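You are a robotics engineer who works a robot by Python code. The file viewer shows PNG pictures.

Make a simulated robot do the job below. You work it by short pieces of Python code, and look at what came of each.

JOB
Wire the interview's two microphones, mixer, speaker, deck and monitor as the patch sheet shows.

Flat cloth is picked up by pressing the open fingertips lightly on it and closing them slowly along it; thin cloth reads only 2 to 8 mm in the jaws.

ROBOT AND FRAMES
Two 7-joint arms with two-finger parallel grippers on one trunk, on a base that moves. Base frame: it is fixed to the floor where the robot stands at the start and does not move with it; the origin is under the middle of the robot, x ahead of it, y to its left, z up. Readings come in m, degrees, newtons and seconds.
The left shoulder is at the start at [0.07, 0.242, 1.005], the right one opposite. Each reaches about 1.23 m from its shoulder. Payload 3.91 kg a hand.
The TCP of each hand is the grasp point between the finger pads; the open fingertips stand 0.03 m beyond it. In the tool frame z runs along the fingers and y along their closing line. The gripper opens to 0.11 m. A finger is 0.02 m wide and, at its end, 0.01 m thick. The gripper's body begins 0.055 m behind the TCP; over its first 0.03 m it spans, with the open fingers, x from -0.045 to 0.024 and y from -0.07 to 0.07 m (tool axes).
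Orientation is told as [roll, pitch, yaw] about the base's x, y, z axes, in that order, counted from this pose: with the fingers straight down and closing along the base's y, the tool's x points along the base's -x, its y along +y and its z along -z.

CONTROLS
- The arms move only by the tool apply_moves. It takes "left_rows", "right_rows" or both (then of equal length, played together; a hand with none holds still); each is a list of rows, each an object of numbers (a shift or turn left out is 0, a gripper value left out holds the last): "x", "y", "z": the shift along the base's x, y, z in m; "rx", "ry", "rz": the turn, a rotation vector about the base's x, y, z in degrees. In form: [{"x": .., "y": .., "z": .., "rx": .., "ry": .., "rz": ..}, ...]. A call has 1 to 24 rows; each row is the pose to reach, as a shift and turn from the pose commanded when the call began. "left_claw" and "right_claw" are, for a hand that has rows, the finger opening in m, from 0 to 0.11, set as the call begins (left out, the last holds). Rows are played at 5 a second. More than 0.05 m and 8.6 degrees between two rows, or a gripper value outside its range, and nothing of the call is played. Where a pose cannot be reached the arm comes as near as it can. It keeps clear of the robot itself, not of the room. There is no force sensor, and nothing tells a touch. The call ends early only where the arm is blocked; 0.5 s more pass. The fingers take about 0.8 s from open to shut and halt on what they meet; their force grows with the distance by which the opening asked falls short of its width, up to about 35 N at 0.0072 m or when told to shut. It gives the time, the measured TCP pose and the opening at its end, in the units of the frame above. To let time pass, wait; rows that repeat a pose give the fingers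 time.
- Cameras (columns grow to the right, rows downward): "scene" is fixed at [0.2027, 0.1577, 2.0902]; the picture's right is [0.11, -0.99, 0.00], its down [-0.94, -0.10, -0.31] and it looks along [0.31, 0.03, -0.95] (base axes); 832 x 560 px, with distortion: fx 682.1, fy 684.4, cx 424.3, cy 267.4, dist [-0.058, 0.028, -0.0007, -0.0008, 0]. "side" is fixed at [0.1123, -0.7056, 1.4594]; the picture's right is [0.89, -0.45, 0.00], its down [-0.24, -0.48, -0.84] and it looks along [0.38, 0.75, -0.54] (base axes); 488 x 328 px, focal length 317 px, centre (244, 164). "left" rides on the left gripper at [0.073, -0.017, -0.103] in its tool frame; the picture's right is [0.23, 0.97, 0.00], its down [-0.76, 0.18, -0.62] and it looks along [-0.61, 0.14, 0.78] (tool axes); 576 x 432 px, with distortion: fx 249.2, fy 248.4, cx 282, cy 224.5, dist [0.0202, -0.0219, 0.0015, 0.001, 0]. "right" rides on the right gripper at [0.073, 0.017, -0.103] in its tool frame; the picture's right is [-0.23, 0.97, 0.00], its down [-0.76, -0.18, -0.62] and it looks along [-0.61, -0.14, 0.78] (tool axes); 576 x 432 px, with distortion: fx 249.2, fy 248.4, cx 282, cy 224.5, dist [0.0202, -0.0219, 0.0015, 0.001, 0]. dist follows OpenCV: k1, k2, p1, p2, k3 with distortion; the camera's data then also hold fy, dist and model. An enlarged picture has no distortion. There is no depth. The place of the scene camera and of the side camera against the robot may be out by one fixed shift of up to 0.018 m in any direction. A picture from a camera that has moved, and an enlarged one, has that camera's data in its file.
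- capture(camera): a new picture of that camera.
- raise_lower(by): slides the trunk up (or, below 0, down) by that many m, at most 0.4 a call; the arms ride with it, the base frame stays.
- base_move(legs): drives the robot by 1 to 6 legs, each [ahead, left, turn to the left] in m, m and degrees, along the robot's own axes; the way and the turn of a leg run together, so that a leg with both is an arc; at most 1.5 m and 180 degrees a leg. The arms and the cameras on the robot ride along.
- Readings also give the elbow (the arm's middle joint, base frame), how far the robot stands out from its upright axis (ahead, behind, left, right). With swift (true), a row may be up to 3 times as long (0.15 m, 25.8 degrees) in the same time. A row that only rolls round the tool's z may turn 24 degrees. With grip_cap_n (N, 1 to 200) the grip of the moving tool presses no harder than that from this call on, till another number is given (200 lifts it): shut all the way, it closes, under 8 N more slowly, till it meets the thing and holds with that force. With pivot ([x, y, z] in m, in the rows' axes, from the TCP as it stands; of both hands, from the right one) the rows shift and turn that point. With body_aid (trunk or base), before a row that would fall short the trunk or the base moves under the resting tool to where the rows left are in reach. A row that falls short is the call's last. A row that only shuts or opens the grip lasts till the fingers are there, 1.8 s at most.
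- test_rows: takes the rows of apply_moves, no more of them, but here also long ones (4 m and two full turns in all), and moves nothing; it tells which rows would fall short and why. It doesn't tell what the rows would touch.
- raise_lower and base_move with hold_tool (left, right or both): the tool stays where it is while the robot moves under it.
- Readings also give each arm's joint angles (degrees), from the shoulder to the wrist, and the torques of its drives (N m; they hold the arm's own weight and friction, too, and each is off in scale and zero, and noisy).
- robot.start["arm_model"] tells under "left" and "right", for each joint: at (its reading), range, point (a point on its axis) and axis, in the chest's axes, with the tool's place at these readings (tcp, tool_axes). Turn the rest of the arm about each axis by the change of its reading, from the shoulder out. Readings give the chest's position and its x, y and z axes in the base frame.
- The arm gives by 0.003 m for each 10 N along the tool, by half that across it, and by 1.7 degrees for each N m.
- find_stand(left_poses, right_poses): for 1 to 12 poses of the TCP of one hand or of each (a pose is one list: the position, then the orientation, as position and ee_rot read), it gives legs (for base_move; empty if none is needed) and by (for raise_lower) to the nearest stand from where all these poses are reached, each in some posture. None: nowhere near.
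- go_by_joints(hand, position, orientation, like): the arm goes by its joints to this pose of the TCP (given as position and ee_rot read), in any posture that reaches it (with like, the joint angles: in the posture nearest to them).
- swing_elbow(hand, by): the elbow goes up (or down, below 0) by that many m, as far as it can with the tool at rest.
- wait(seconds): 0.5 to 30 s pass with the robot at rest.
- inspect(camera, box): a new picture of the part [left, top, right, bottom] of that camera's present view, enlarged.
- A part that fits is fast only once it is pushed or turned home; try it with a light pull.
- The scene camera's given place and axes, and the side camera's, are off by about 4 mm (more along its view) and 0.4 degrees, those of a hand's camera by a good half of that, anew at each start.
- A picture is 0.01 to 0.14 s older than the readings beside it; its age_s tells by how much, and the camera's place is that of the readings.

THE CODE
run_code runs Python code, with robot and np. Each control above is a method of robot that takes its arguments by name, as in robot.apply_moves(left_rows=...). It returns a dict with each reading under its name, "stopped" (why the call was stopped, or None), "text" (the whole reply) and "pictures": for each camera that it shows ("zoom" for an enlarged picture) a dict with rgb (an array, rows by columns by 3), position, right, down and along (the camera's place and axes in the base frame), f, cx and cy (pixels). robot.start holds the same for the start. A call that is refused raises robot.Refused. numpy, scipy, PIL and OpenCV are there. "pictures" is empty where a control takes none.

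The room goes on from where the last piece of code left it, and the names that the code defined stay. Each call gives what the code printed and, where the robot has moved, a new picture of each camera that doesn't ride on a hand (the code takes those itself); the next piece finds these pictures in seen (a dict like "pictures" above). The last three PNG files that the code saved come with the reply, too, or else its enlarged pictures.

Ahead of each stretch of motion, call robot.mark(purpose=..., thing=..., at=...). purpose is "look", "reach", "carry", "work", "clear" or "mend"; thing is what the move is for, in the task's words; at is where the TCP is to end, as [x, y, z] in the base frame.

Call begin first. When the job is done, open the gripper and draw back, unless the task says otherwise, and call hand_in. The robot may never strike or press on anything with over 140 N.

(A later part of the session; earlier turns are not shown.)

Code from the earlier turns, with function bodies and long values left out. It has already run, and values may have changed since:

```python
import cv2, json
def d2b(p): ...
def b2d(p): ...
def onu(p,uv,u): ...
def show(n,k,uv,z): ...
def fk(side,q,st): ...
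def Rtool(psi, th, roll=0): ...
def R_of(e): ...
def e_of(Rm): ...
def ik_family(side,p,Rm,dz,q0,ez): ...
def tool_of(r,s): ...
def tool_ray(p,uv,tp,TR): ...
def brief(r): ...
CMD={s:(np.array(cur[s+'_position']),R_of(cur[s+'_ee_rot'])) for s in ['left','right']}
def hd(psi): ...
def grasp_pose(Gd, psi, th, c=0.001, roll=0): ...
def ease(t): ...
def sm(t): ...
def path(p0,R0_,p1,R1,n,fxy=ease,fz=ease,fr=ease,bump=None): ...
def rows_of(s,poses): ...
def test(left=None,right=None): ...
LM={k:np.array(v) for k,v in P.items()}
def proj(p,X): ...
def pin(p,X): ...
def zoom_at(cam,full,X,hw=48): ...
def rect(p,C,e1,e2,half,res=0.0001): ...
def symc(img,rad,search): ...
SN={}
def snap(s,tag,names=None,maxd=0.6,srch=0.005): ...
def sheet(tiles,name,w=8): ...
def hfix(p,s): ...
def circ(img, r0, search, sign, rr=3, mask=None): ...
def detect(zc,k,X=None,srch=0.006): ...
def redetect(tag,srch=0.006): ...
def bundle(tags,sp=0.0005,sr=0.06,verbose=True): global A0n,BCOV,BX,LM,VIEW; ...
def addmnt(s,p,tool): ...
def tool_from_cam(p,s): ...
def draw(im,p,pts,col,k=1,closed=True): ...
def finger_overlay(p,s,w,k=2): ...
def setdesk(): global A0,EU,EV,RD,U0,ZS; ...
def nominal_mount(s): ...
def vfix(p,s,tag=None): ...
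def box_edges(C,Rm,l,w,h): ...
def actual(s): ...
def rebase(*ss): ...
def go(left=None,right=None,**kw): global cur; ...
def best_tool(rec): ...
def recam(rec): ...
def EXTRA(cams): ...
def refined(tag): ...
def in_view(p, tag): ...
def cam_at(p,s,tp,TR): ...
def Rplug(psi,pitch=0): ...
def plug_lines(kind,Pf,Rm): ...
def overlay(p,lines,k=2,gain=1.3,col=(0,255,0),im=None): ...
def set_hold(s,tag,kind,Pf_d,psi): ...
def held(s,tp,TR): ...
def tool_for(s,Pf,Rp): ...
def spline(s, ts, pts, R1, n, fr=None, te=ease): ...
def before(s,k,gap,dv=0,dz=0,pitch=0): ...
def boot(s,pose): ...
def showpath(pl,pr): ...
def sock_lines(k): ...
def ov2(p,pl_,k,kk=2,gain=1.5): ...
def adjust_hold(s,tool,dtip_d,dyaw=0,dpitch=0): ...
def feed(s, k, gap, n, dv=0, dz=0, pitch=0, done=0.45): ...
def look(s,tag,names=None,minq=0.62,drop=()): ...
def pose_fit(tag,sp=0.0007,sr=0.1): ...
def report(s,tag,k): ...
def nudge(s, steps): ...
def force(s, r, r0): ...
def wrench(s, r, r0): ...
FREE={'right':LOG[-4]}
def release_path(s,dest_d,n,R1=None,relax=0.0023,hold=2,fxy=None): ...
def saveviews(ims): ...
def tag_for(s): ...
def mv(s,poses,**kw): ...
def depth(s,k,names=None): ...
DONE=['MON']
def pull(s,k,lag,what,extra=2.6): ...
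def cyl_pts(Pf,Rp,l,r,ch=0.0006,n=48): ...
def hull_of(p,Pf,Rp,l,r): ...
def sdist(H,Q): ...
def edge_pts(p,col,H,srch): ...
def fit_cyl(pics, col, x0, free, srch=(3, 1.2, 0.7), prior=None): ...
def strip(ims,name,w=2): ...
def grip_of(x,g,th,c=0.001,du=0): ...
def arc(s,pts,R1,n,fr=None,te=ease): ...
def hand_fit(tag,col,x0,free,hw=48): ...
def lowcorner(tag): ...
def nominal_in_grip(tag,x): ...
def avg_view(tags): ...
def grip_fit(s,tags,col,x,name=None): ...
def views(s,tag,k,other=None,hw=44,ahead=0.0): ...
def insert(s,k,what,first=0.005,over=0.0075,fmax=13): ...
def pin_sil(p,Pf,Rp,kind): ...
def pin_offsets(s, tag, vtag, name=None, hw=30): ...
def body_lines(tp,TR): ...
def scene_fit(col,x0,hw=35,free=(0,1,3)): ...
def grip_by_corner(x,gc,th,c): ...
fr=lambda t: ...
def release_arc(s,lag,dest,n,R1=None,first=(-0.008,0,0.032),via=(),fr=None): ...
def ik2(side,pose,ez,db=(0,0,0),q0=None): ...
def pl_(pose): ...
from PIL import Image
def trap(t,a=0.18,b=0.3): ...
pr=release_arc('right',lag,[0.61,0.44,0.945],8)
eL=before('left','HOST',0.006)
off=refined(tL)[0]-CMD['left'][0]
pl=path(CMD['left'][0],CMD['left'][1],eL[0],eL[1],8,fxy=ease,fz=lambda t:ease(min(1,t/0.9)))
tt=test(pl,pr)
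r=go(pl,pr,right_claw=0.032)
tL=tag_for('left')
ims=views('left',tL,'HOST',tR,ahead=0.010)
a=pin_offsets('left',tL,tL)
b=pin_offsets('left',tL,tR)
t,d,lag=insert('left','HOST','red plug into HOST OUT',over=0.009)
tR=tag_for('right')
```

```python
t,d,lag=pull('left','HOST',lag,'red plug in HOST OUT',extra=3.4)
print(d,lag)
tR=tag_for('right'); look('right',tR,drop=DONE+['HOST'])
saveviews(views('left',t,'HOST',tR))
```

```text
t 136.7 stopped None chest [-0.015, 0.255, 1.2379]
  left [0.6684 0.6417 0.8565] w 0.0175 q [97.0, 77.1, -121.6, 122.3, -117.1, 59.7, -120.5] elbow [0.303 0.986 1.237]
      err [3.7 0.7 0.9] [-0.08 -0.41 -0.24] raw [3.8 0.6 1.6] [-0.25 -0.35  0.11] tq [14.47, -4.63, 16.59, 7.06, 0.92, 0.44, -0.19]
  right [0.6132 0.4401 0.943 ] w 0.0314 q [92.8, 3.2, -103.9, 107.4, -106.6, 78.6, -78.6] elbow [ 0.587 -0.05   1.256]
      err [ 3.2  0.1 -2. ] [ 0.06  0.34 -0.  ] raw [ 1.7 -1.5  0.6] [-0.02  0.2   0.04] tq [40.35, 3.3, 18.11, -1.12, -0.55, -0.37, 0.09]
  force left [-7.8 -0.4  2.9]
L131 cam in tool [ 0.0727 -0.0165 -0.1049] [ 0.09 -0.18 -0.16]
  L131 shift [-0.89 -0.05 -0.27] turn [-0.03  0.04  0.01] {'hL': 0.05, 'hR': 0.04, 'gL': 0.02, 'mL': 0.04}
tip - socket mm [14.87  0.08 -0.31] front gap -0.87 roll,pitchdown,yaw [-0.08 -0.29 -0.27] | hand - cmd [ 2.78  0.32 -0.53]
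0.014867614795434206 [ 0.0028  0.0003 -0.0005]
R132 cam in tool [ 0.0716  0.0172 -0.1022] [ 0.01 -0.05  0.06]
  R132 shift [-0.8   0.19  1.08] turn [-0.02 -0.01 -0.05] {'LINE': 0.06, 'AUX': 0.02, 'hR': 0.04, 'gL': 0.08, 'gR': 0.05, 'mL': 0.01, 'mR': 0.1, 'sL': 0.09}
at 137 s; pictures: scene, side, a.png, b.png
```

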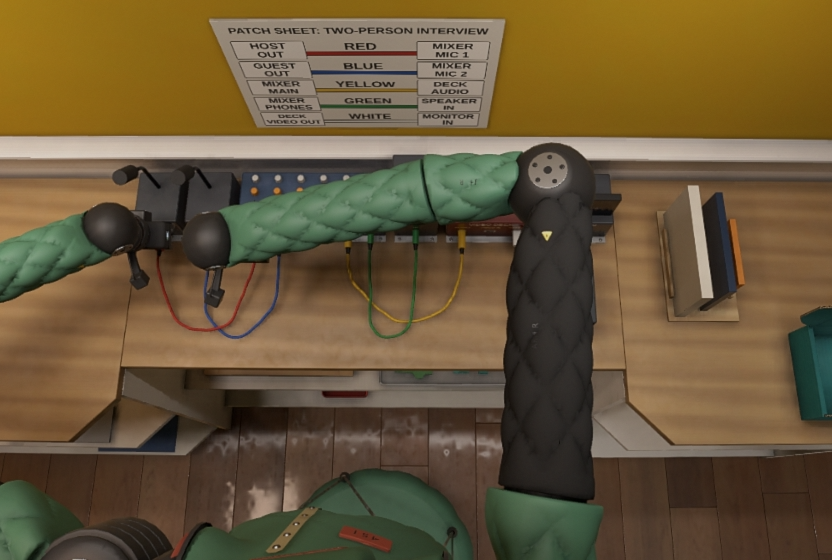

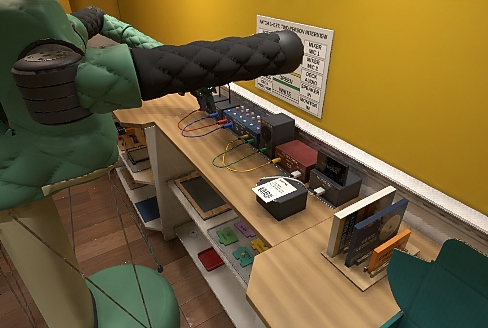

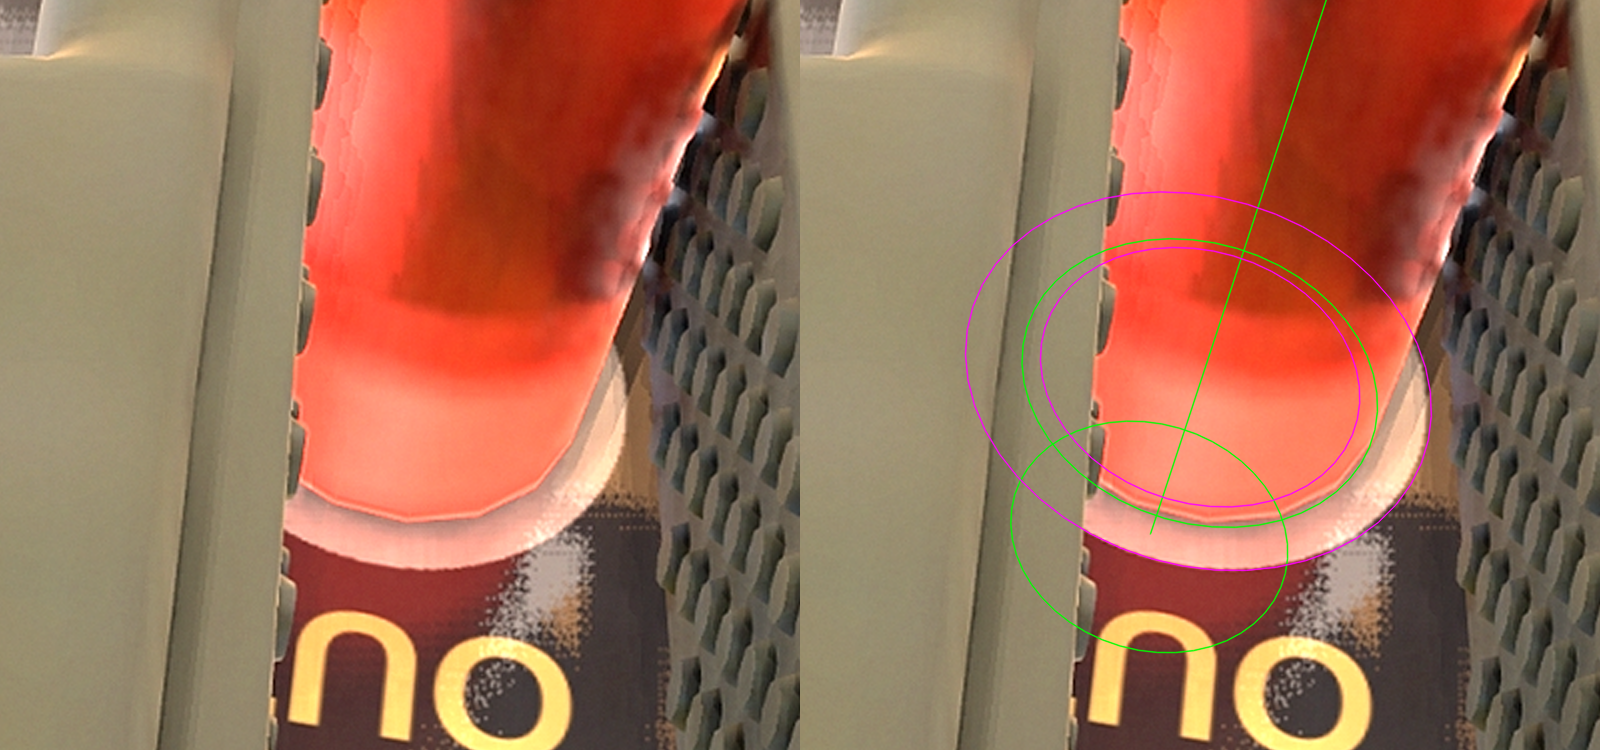

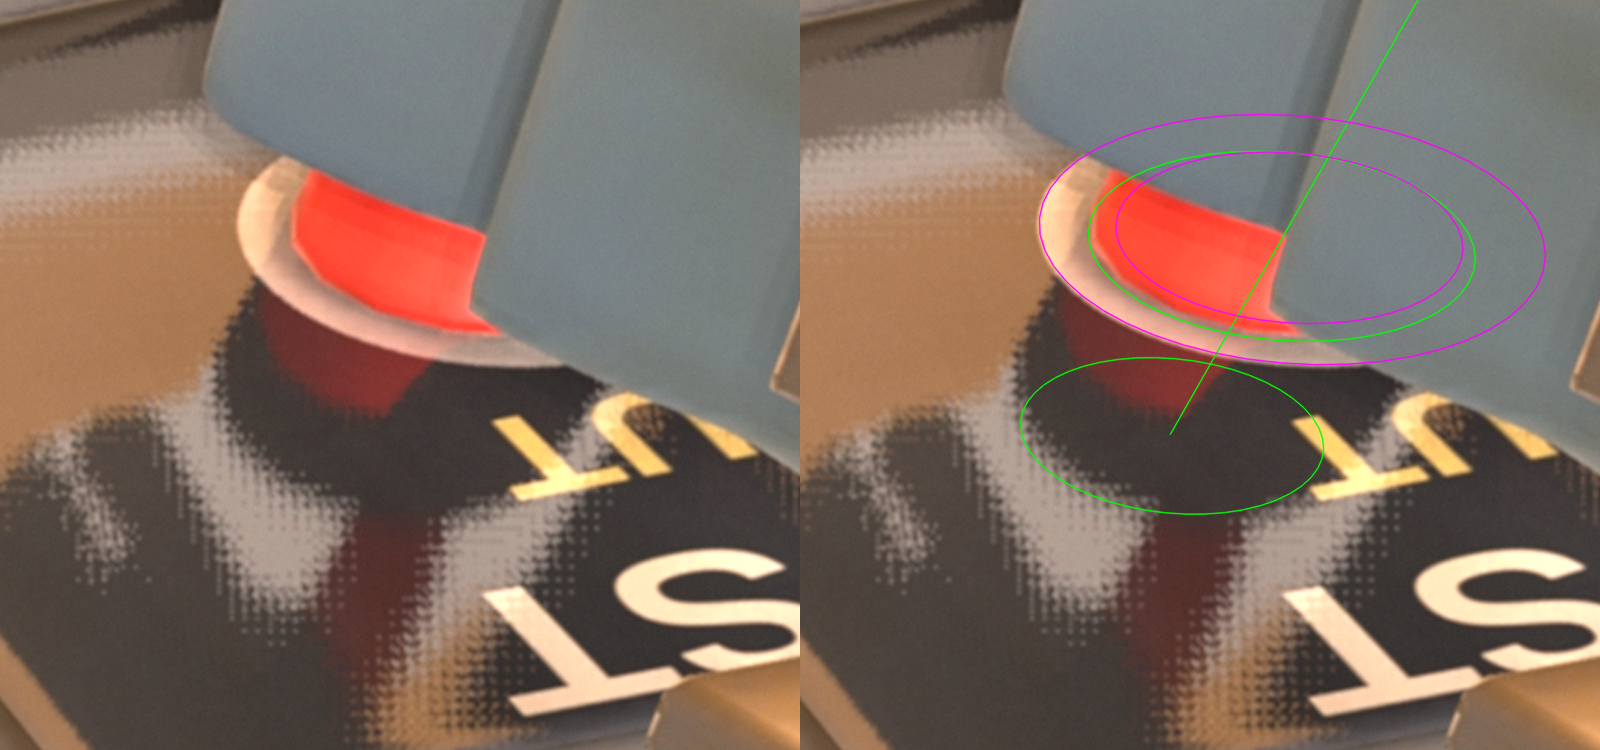

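```python
DONE.append('HOST')
n=16
pl=release_arc('left',lag,[0.55,0.64,1.04],n,via=[[0.625,0.642,0.96]])
pr=arc('right',[d2b([0.58,0.32,1.0]),d2b([0.56,0.06,1.05])],CMD['right'][1],n)
for a,b in zip(pl,pr): print(np.round(b2d(a[0]),3),np.round(b2d(b[0]),3))
tt=test(pl,pr)
Image.fromarray(SN[tR]['full']['rgb']).resize((1152,864),Image.LANCZOS).save('a.png')
```

```text
[0.667 0.641 0.856] [0.606 0.428 0.952]
[0.667 0.641 0.856] [0.601 0.412 0.961]
[0.666 0.641 0.865] [0.595 0.392 0.971]
[0.663 0.641 0.877] [0.589 0.37  0.981]
[0.658 0.641 0.892] [0.584 0.345 0.992]
[0.652 0.641 0.907] [0.58  0.317 1.001]
[0.645 0.641 0.924] [0.577 0.288 1.009]
[0.636 0.642 0.942] [0.574 0.257 1.017]
[0.626 0.642 0.959] [0.571 0.227 1.025]
[0.615 0.642 0.975] [0.568 0.197 1.032]
[0.603 0.642 0.99 ] [0.566 0.168 1.037]
[0.59  0.642 1.004] [0.564 0.141 1.042]
[0.578 0.641 1.016] [0.562 0.116 1.045]
[0.567 0.641 1.026] [0.561 0.094 1.048]
[0.558 0.64  1.034] [0.56  0.075 1.049]
[0.55 0.64 1.04] [0.56 0.06 1.05]
every row is in reach
at 137 s; pictures: scene, side, a.png
```

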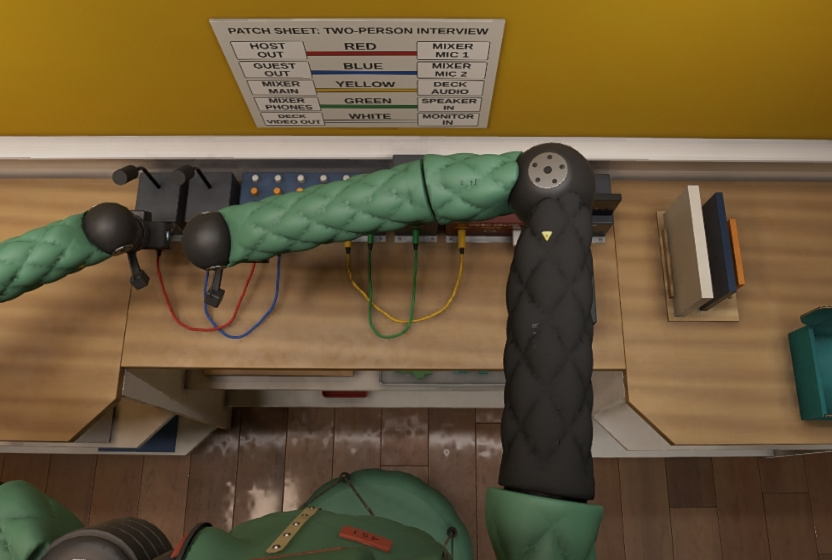

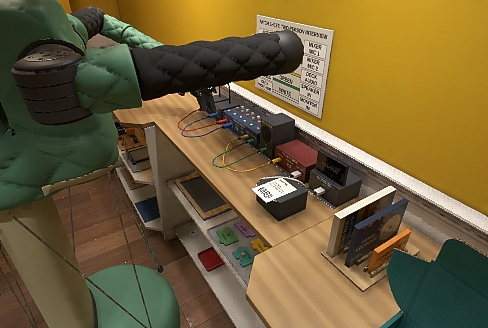

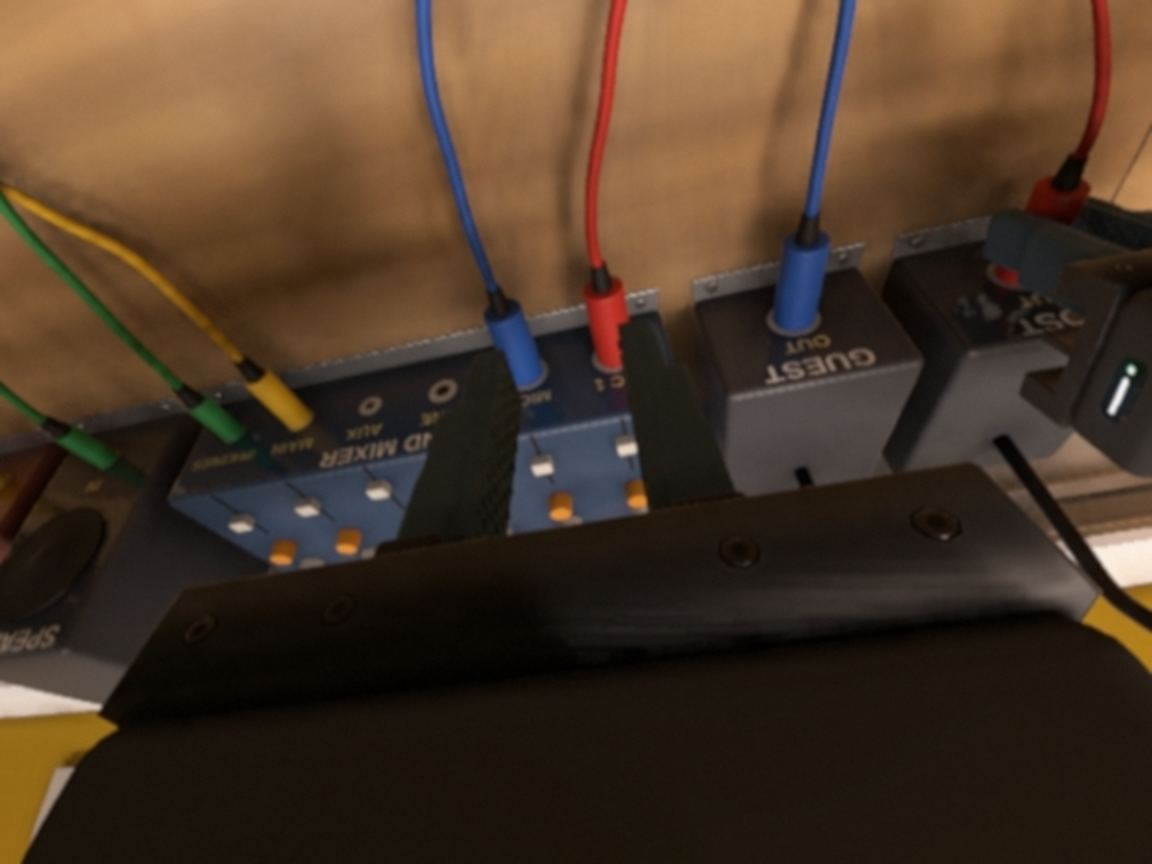

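```python
robot.mark(purpose='clear',thing='red plug in HOST OUT; both hands away from the leads',at=list(pl[-1][0]))
r=go(pl,pr,left_claw=0.07,right_claw=0.07)
a=robot.capture(camera='left')['pictures']['left']; b=robot.capture(camera='right')['pictures']['right']
Image.fromarray(a['rgb']).rotate(180).resize((1152,864),Image.LANCZOS).save('a.png')
Image.fromarray(b['rgb']).rotate(180).resize((1152,864),Image.LANCZOS).save('b.png')
```

```text
t 140.3 stopped None chest [-0.018, 0.2514, 1.2396]
  left [0.5489 0.6393 1.04  ] w 0.0704 q [106.5, 92.1, -108.2, 140.0, -104.2, 80.5, -125.2] elbow [0.169 1.017 1.236]
      err [-1.1 -0.7 -0. ] [ 0.13 -0.09 -0.32] raw [-1.  -0.8  0.7] [-0.04 -0.03  0.04] tq [9.71, -15.72, 15.79, 0.05, -0.19, -0.25, -0.2]
  right [0.5607 0.0592 1.05  ] w 0.0695 q [102.4, 48.8, -104.1, 135.7, -102.9, 78.7, -97.7] elbow [ 0.378 -0.418  1.315]
      err [ 0.7 -0.8  0. ] [-0.07 -0.12  0.14] raw [-0.8 -2.4  2.6] [-0.15 -0.26  0.18] tq [31.4, -1.61, 14.78, -1.76, -0.38, -0.46, 0.06]
at 140 s; pictures: scene, side, a.png, b.png
```

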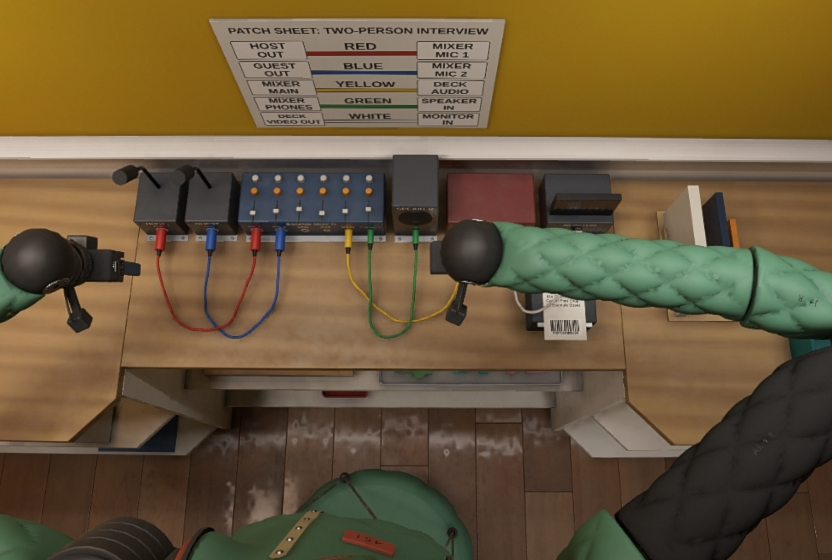

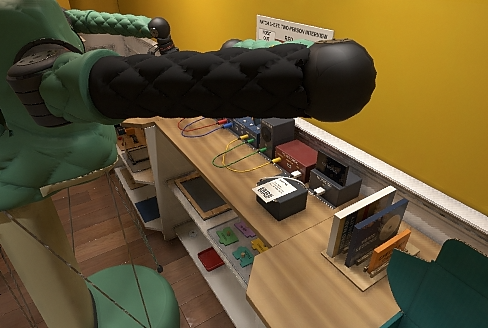

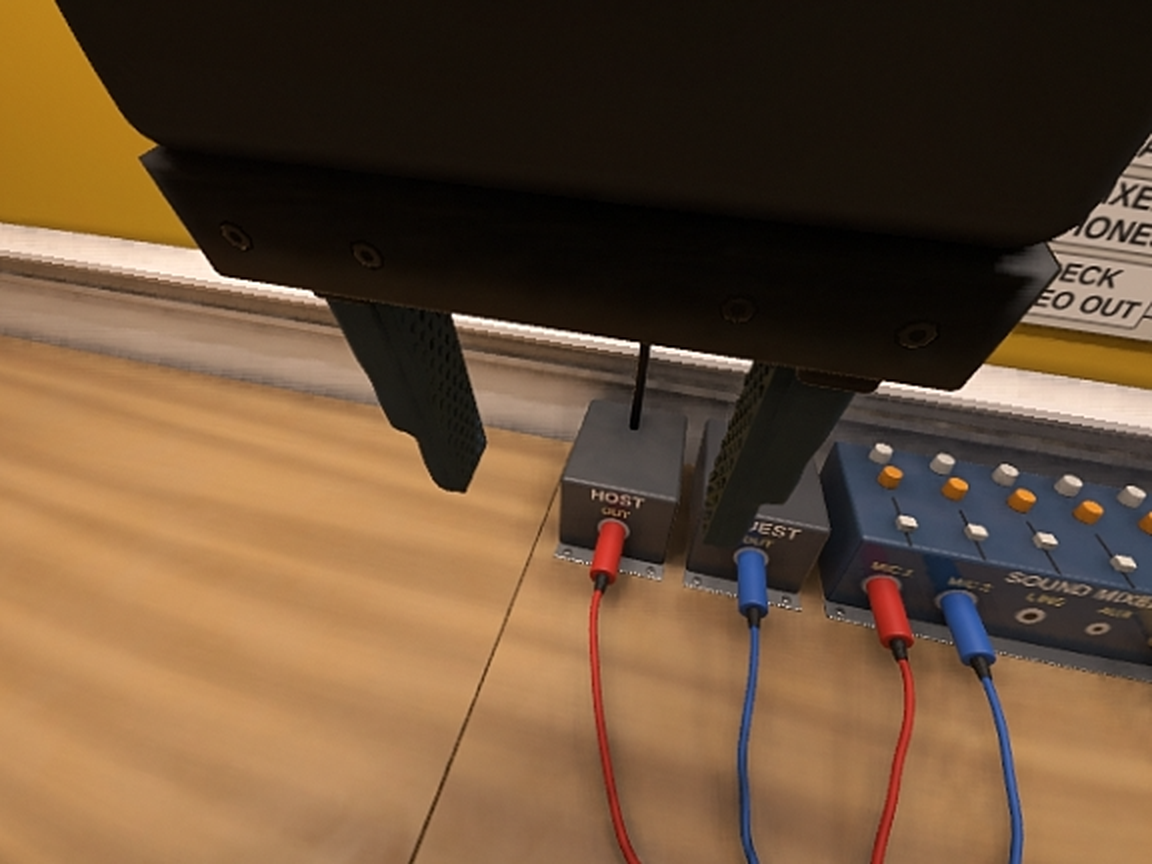

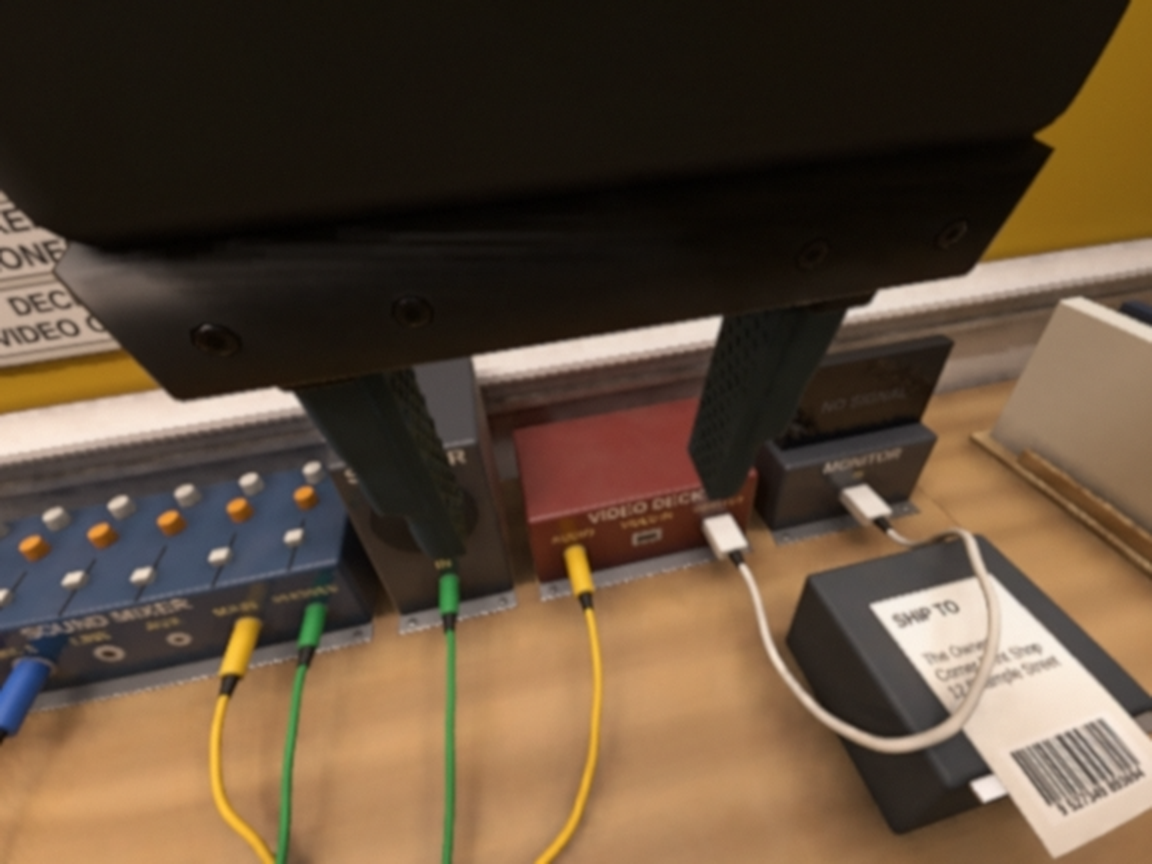

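```python
tL=tag_for('left'); look('left',tL,drop=DONE)
tR=tag_for('right'); look('right',tR,drop=DONE)
tiles=[]
for k,sd,tg in [('HOST','left',tL),('GUEST','left',tL),('MIC1','left',tL),('MIC2','left',tL),('MAIN','right',tR),('PHONES','right',tR),('SPK','right',tR),('AUDIO','right',tR),('VOUT','right',tR),('MON','right',tR)]:
    z=zoom_at(sd,in_view(SN[tg]['full'],tg),LM[k],30); zc=in_view(z,tg)
    uv,_=proj(zc,LM[k]); x,y=uv[0]
    im=Image.fromarray(z['rgb']).crop((int(x-200),int(y-200),int(x+200),int(y+200))).rotate(180).resize((500,500),Image.LANCZOS)
    im=np.array(im); im=cv2.convertScaleAbs(im,alpha=min(2.0,215/np.percentile(im,97))); cv2.putText(im,k,(8,28),0,0.9,(255,255,255),2); tiles.append(im)
Image.fromarray(np.vstack([np.hstack(tiles[0:2]),np.hstack(tiles[2:4])])).save('a.png')
Image.fromarray(np.vstack([np.hstack(tiles[4:7]),np.hstack(tiles[7:10])])).save('b.png')
s0=robot.start['pictures']['scene']['rgb']; s1=robot.capture(camera='scene')['pictures']['scene']['rgb']
Image.fromarray(np.vstack([s0,s1])).save('c.png')
```

```text
L133 cam in tool [ 0.0727 -0.0163 -0.1027] [ 0.08 -0.06 -0.13]
  L133 shift [0.36 0.62 0.3 ] turn [ 0.03 -0.06  0.1 ] {'LINE': 0.09, 'AUX': 0.05, 'hL': 0.07, 'hR': 0.04, 'gL': 0.07, 'gR': 0.03, 'mL': 0.08}
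R134 cam in tool [ 0.0717  0.0159 -0.1029] [ 0.07 -0.01 -0.2 ]
  R134 shift [0.41 0.75 0.08] turn [ 0.05 -0.06  0.03] {'LINE': 0.01, 'AUX': 0.05, 'VIN': 0.04, 'mR': 0.12, 'sL': 0.11, 'dL': 0.07, 'oL': 0.08, 'oR': 0.02}
at 140 s; pictures: a.png, b.png, c.png
```

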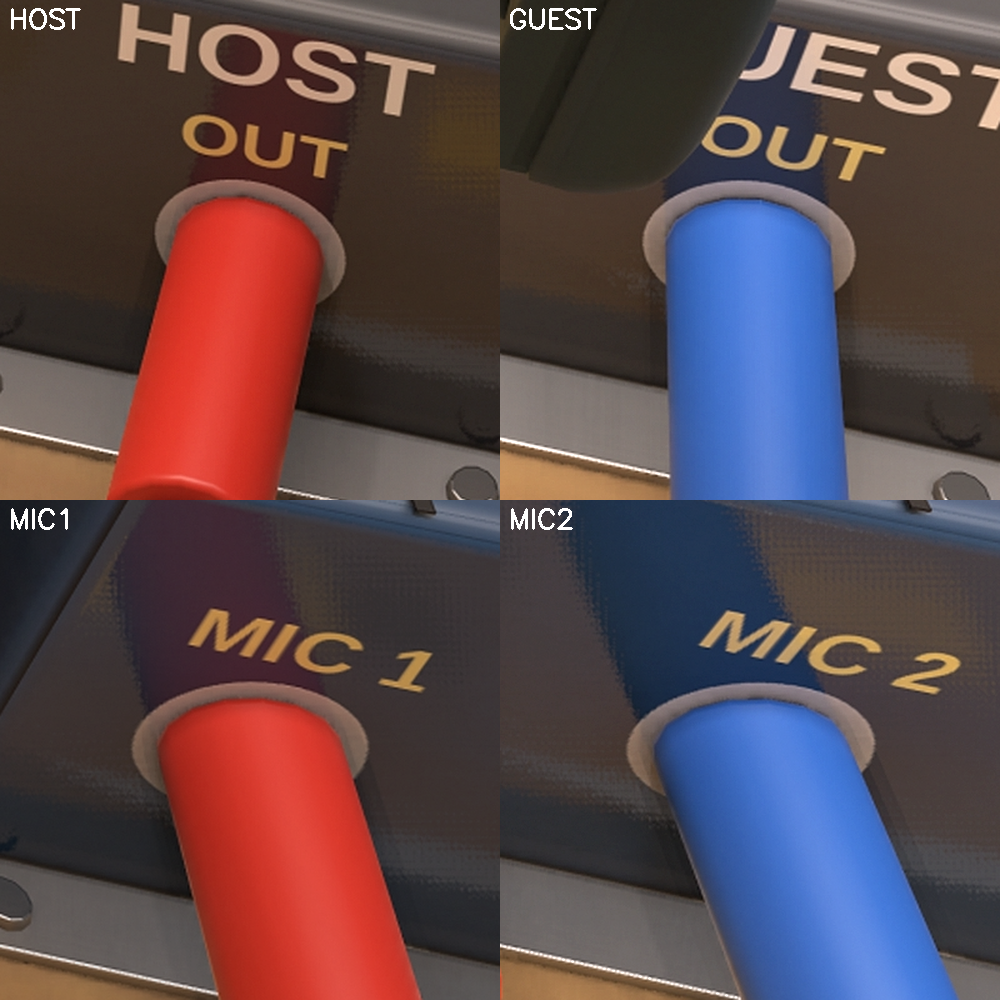

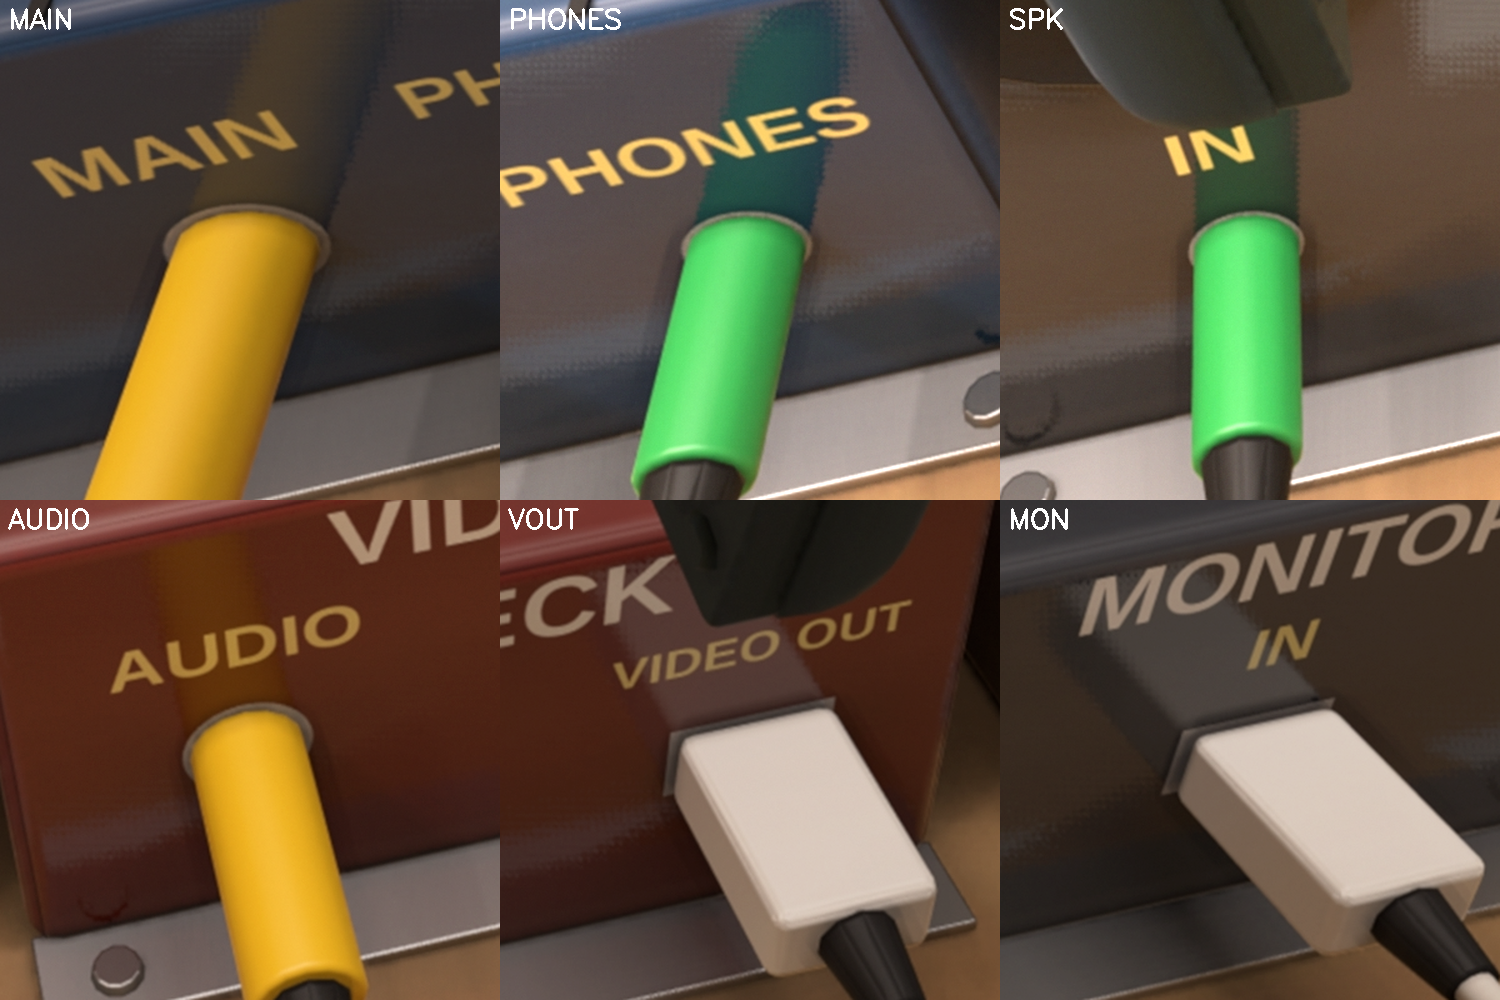

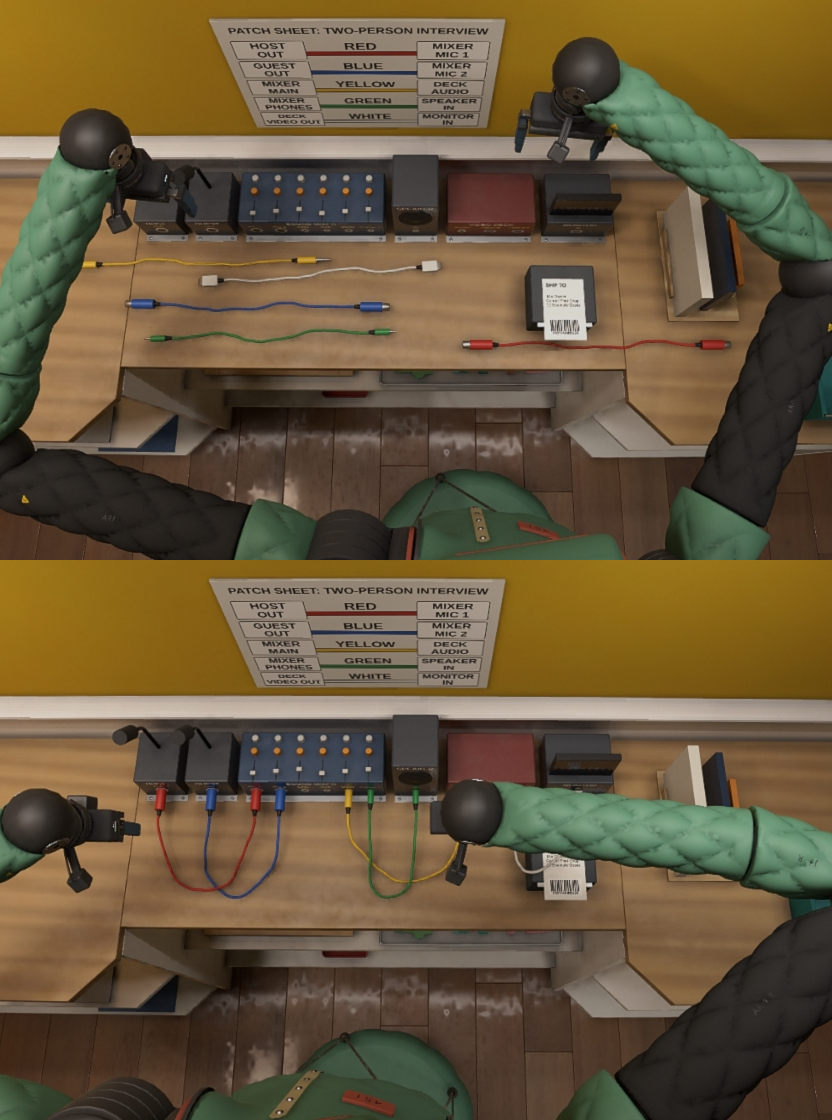

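```python
z=robot.inspect(camera='right',box=[80,140,240,270])['pictures']['zoom']
Image.fromarray(z['rgb']).rotate(180).save('a.png')
z=robot.inspect(camera='side',box=[265,135,375,215])['pictures']['zoom']
Image.fromarray(z['rgb']).save('b.png')
```

```text
at 140 s; pictures: a.png, b.png
```

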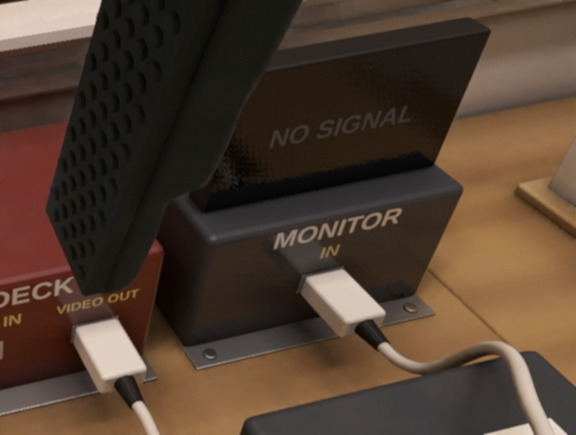

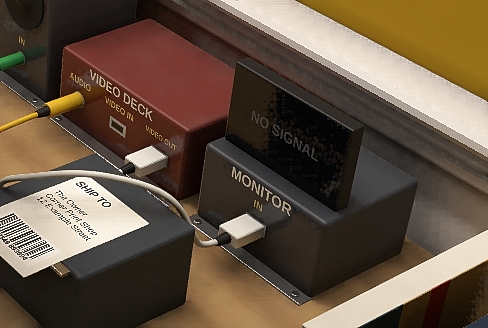

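Request:
hand_in()

```text
Handed in.
```

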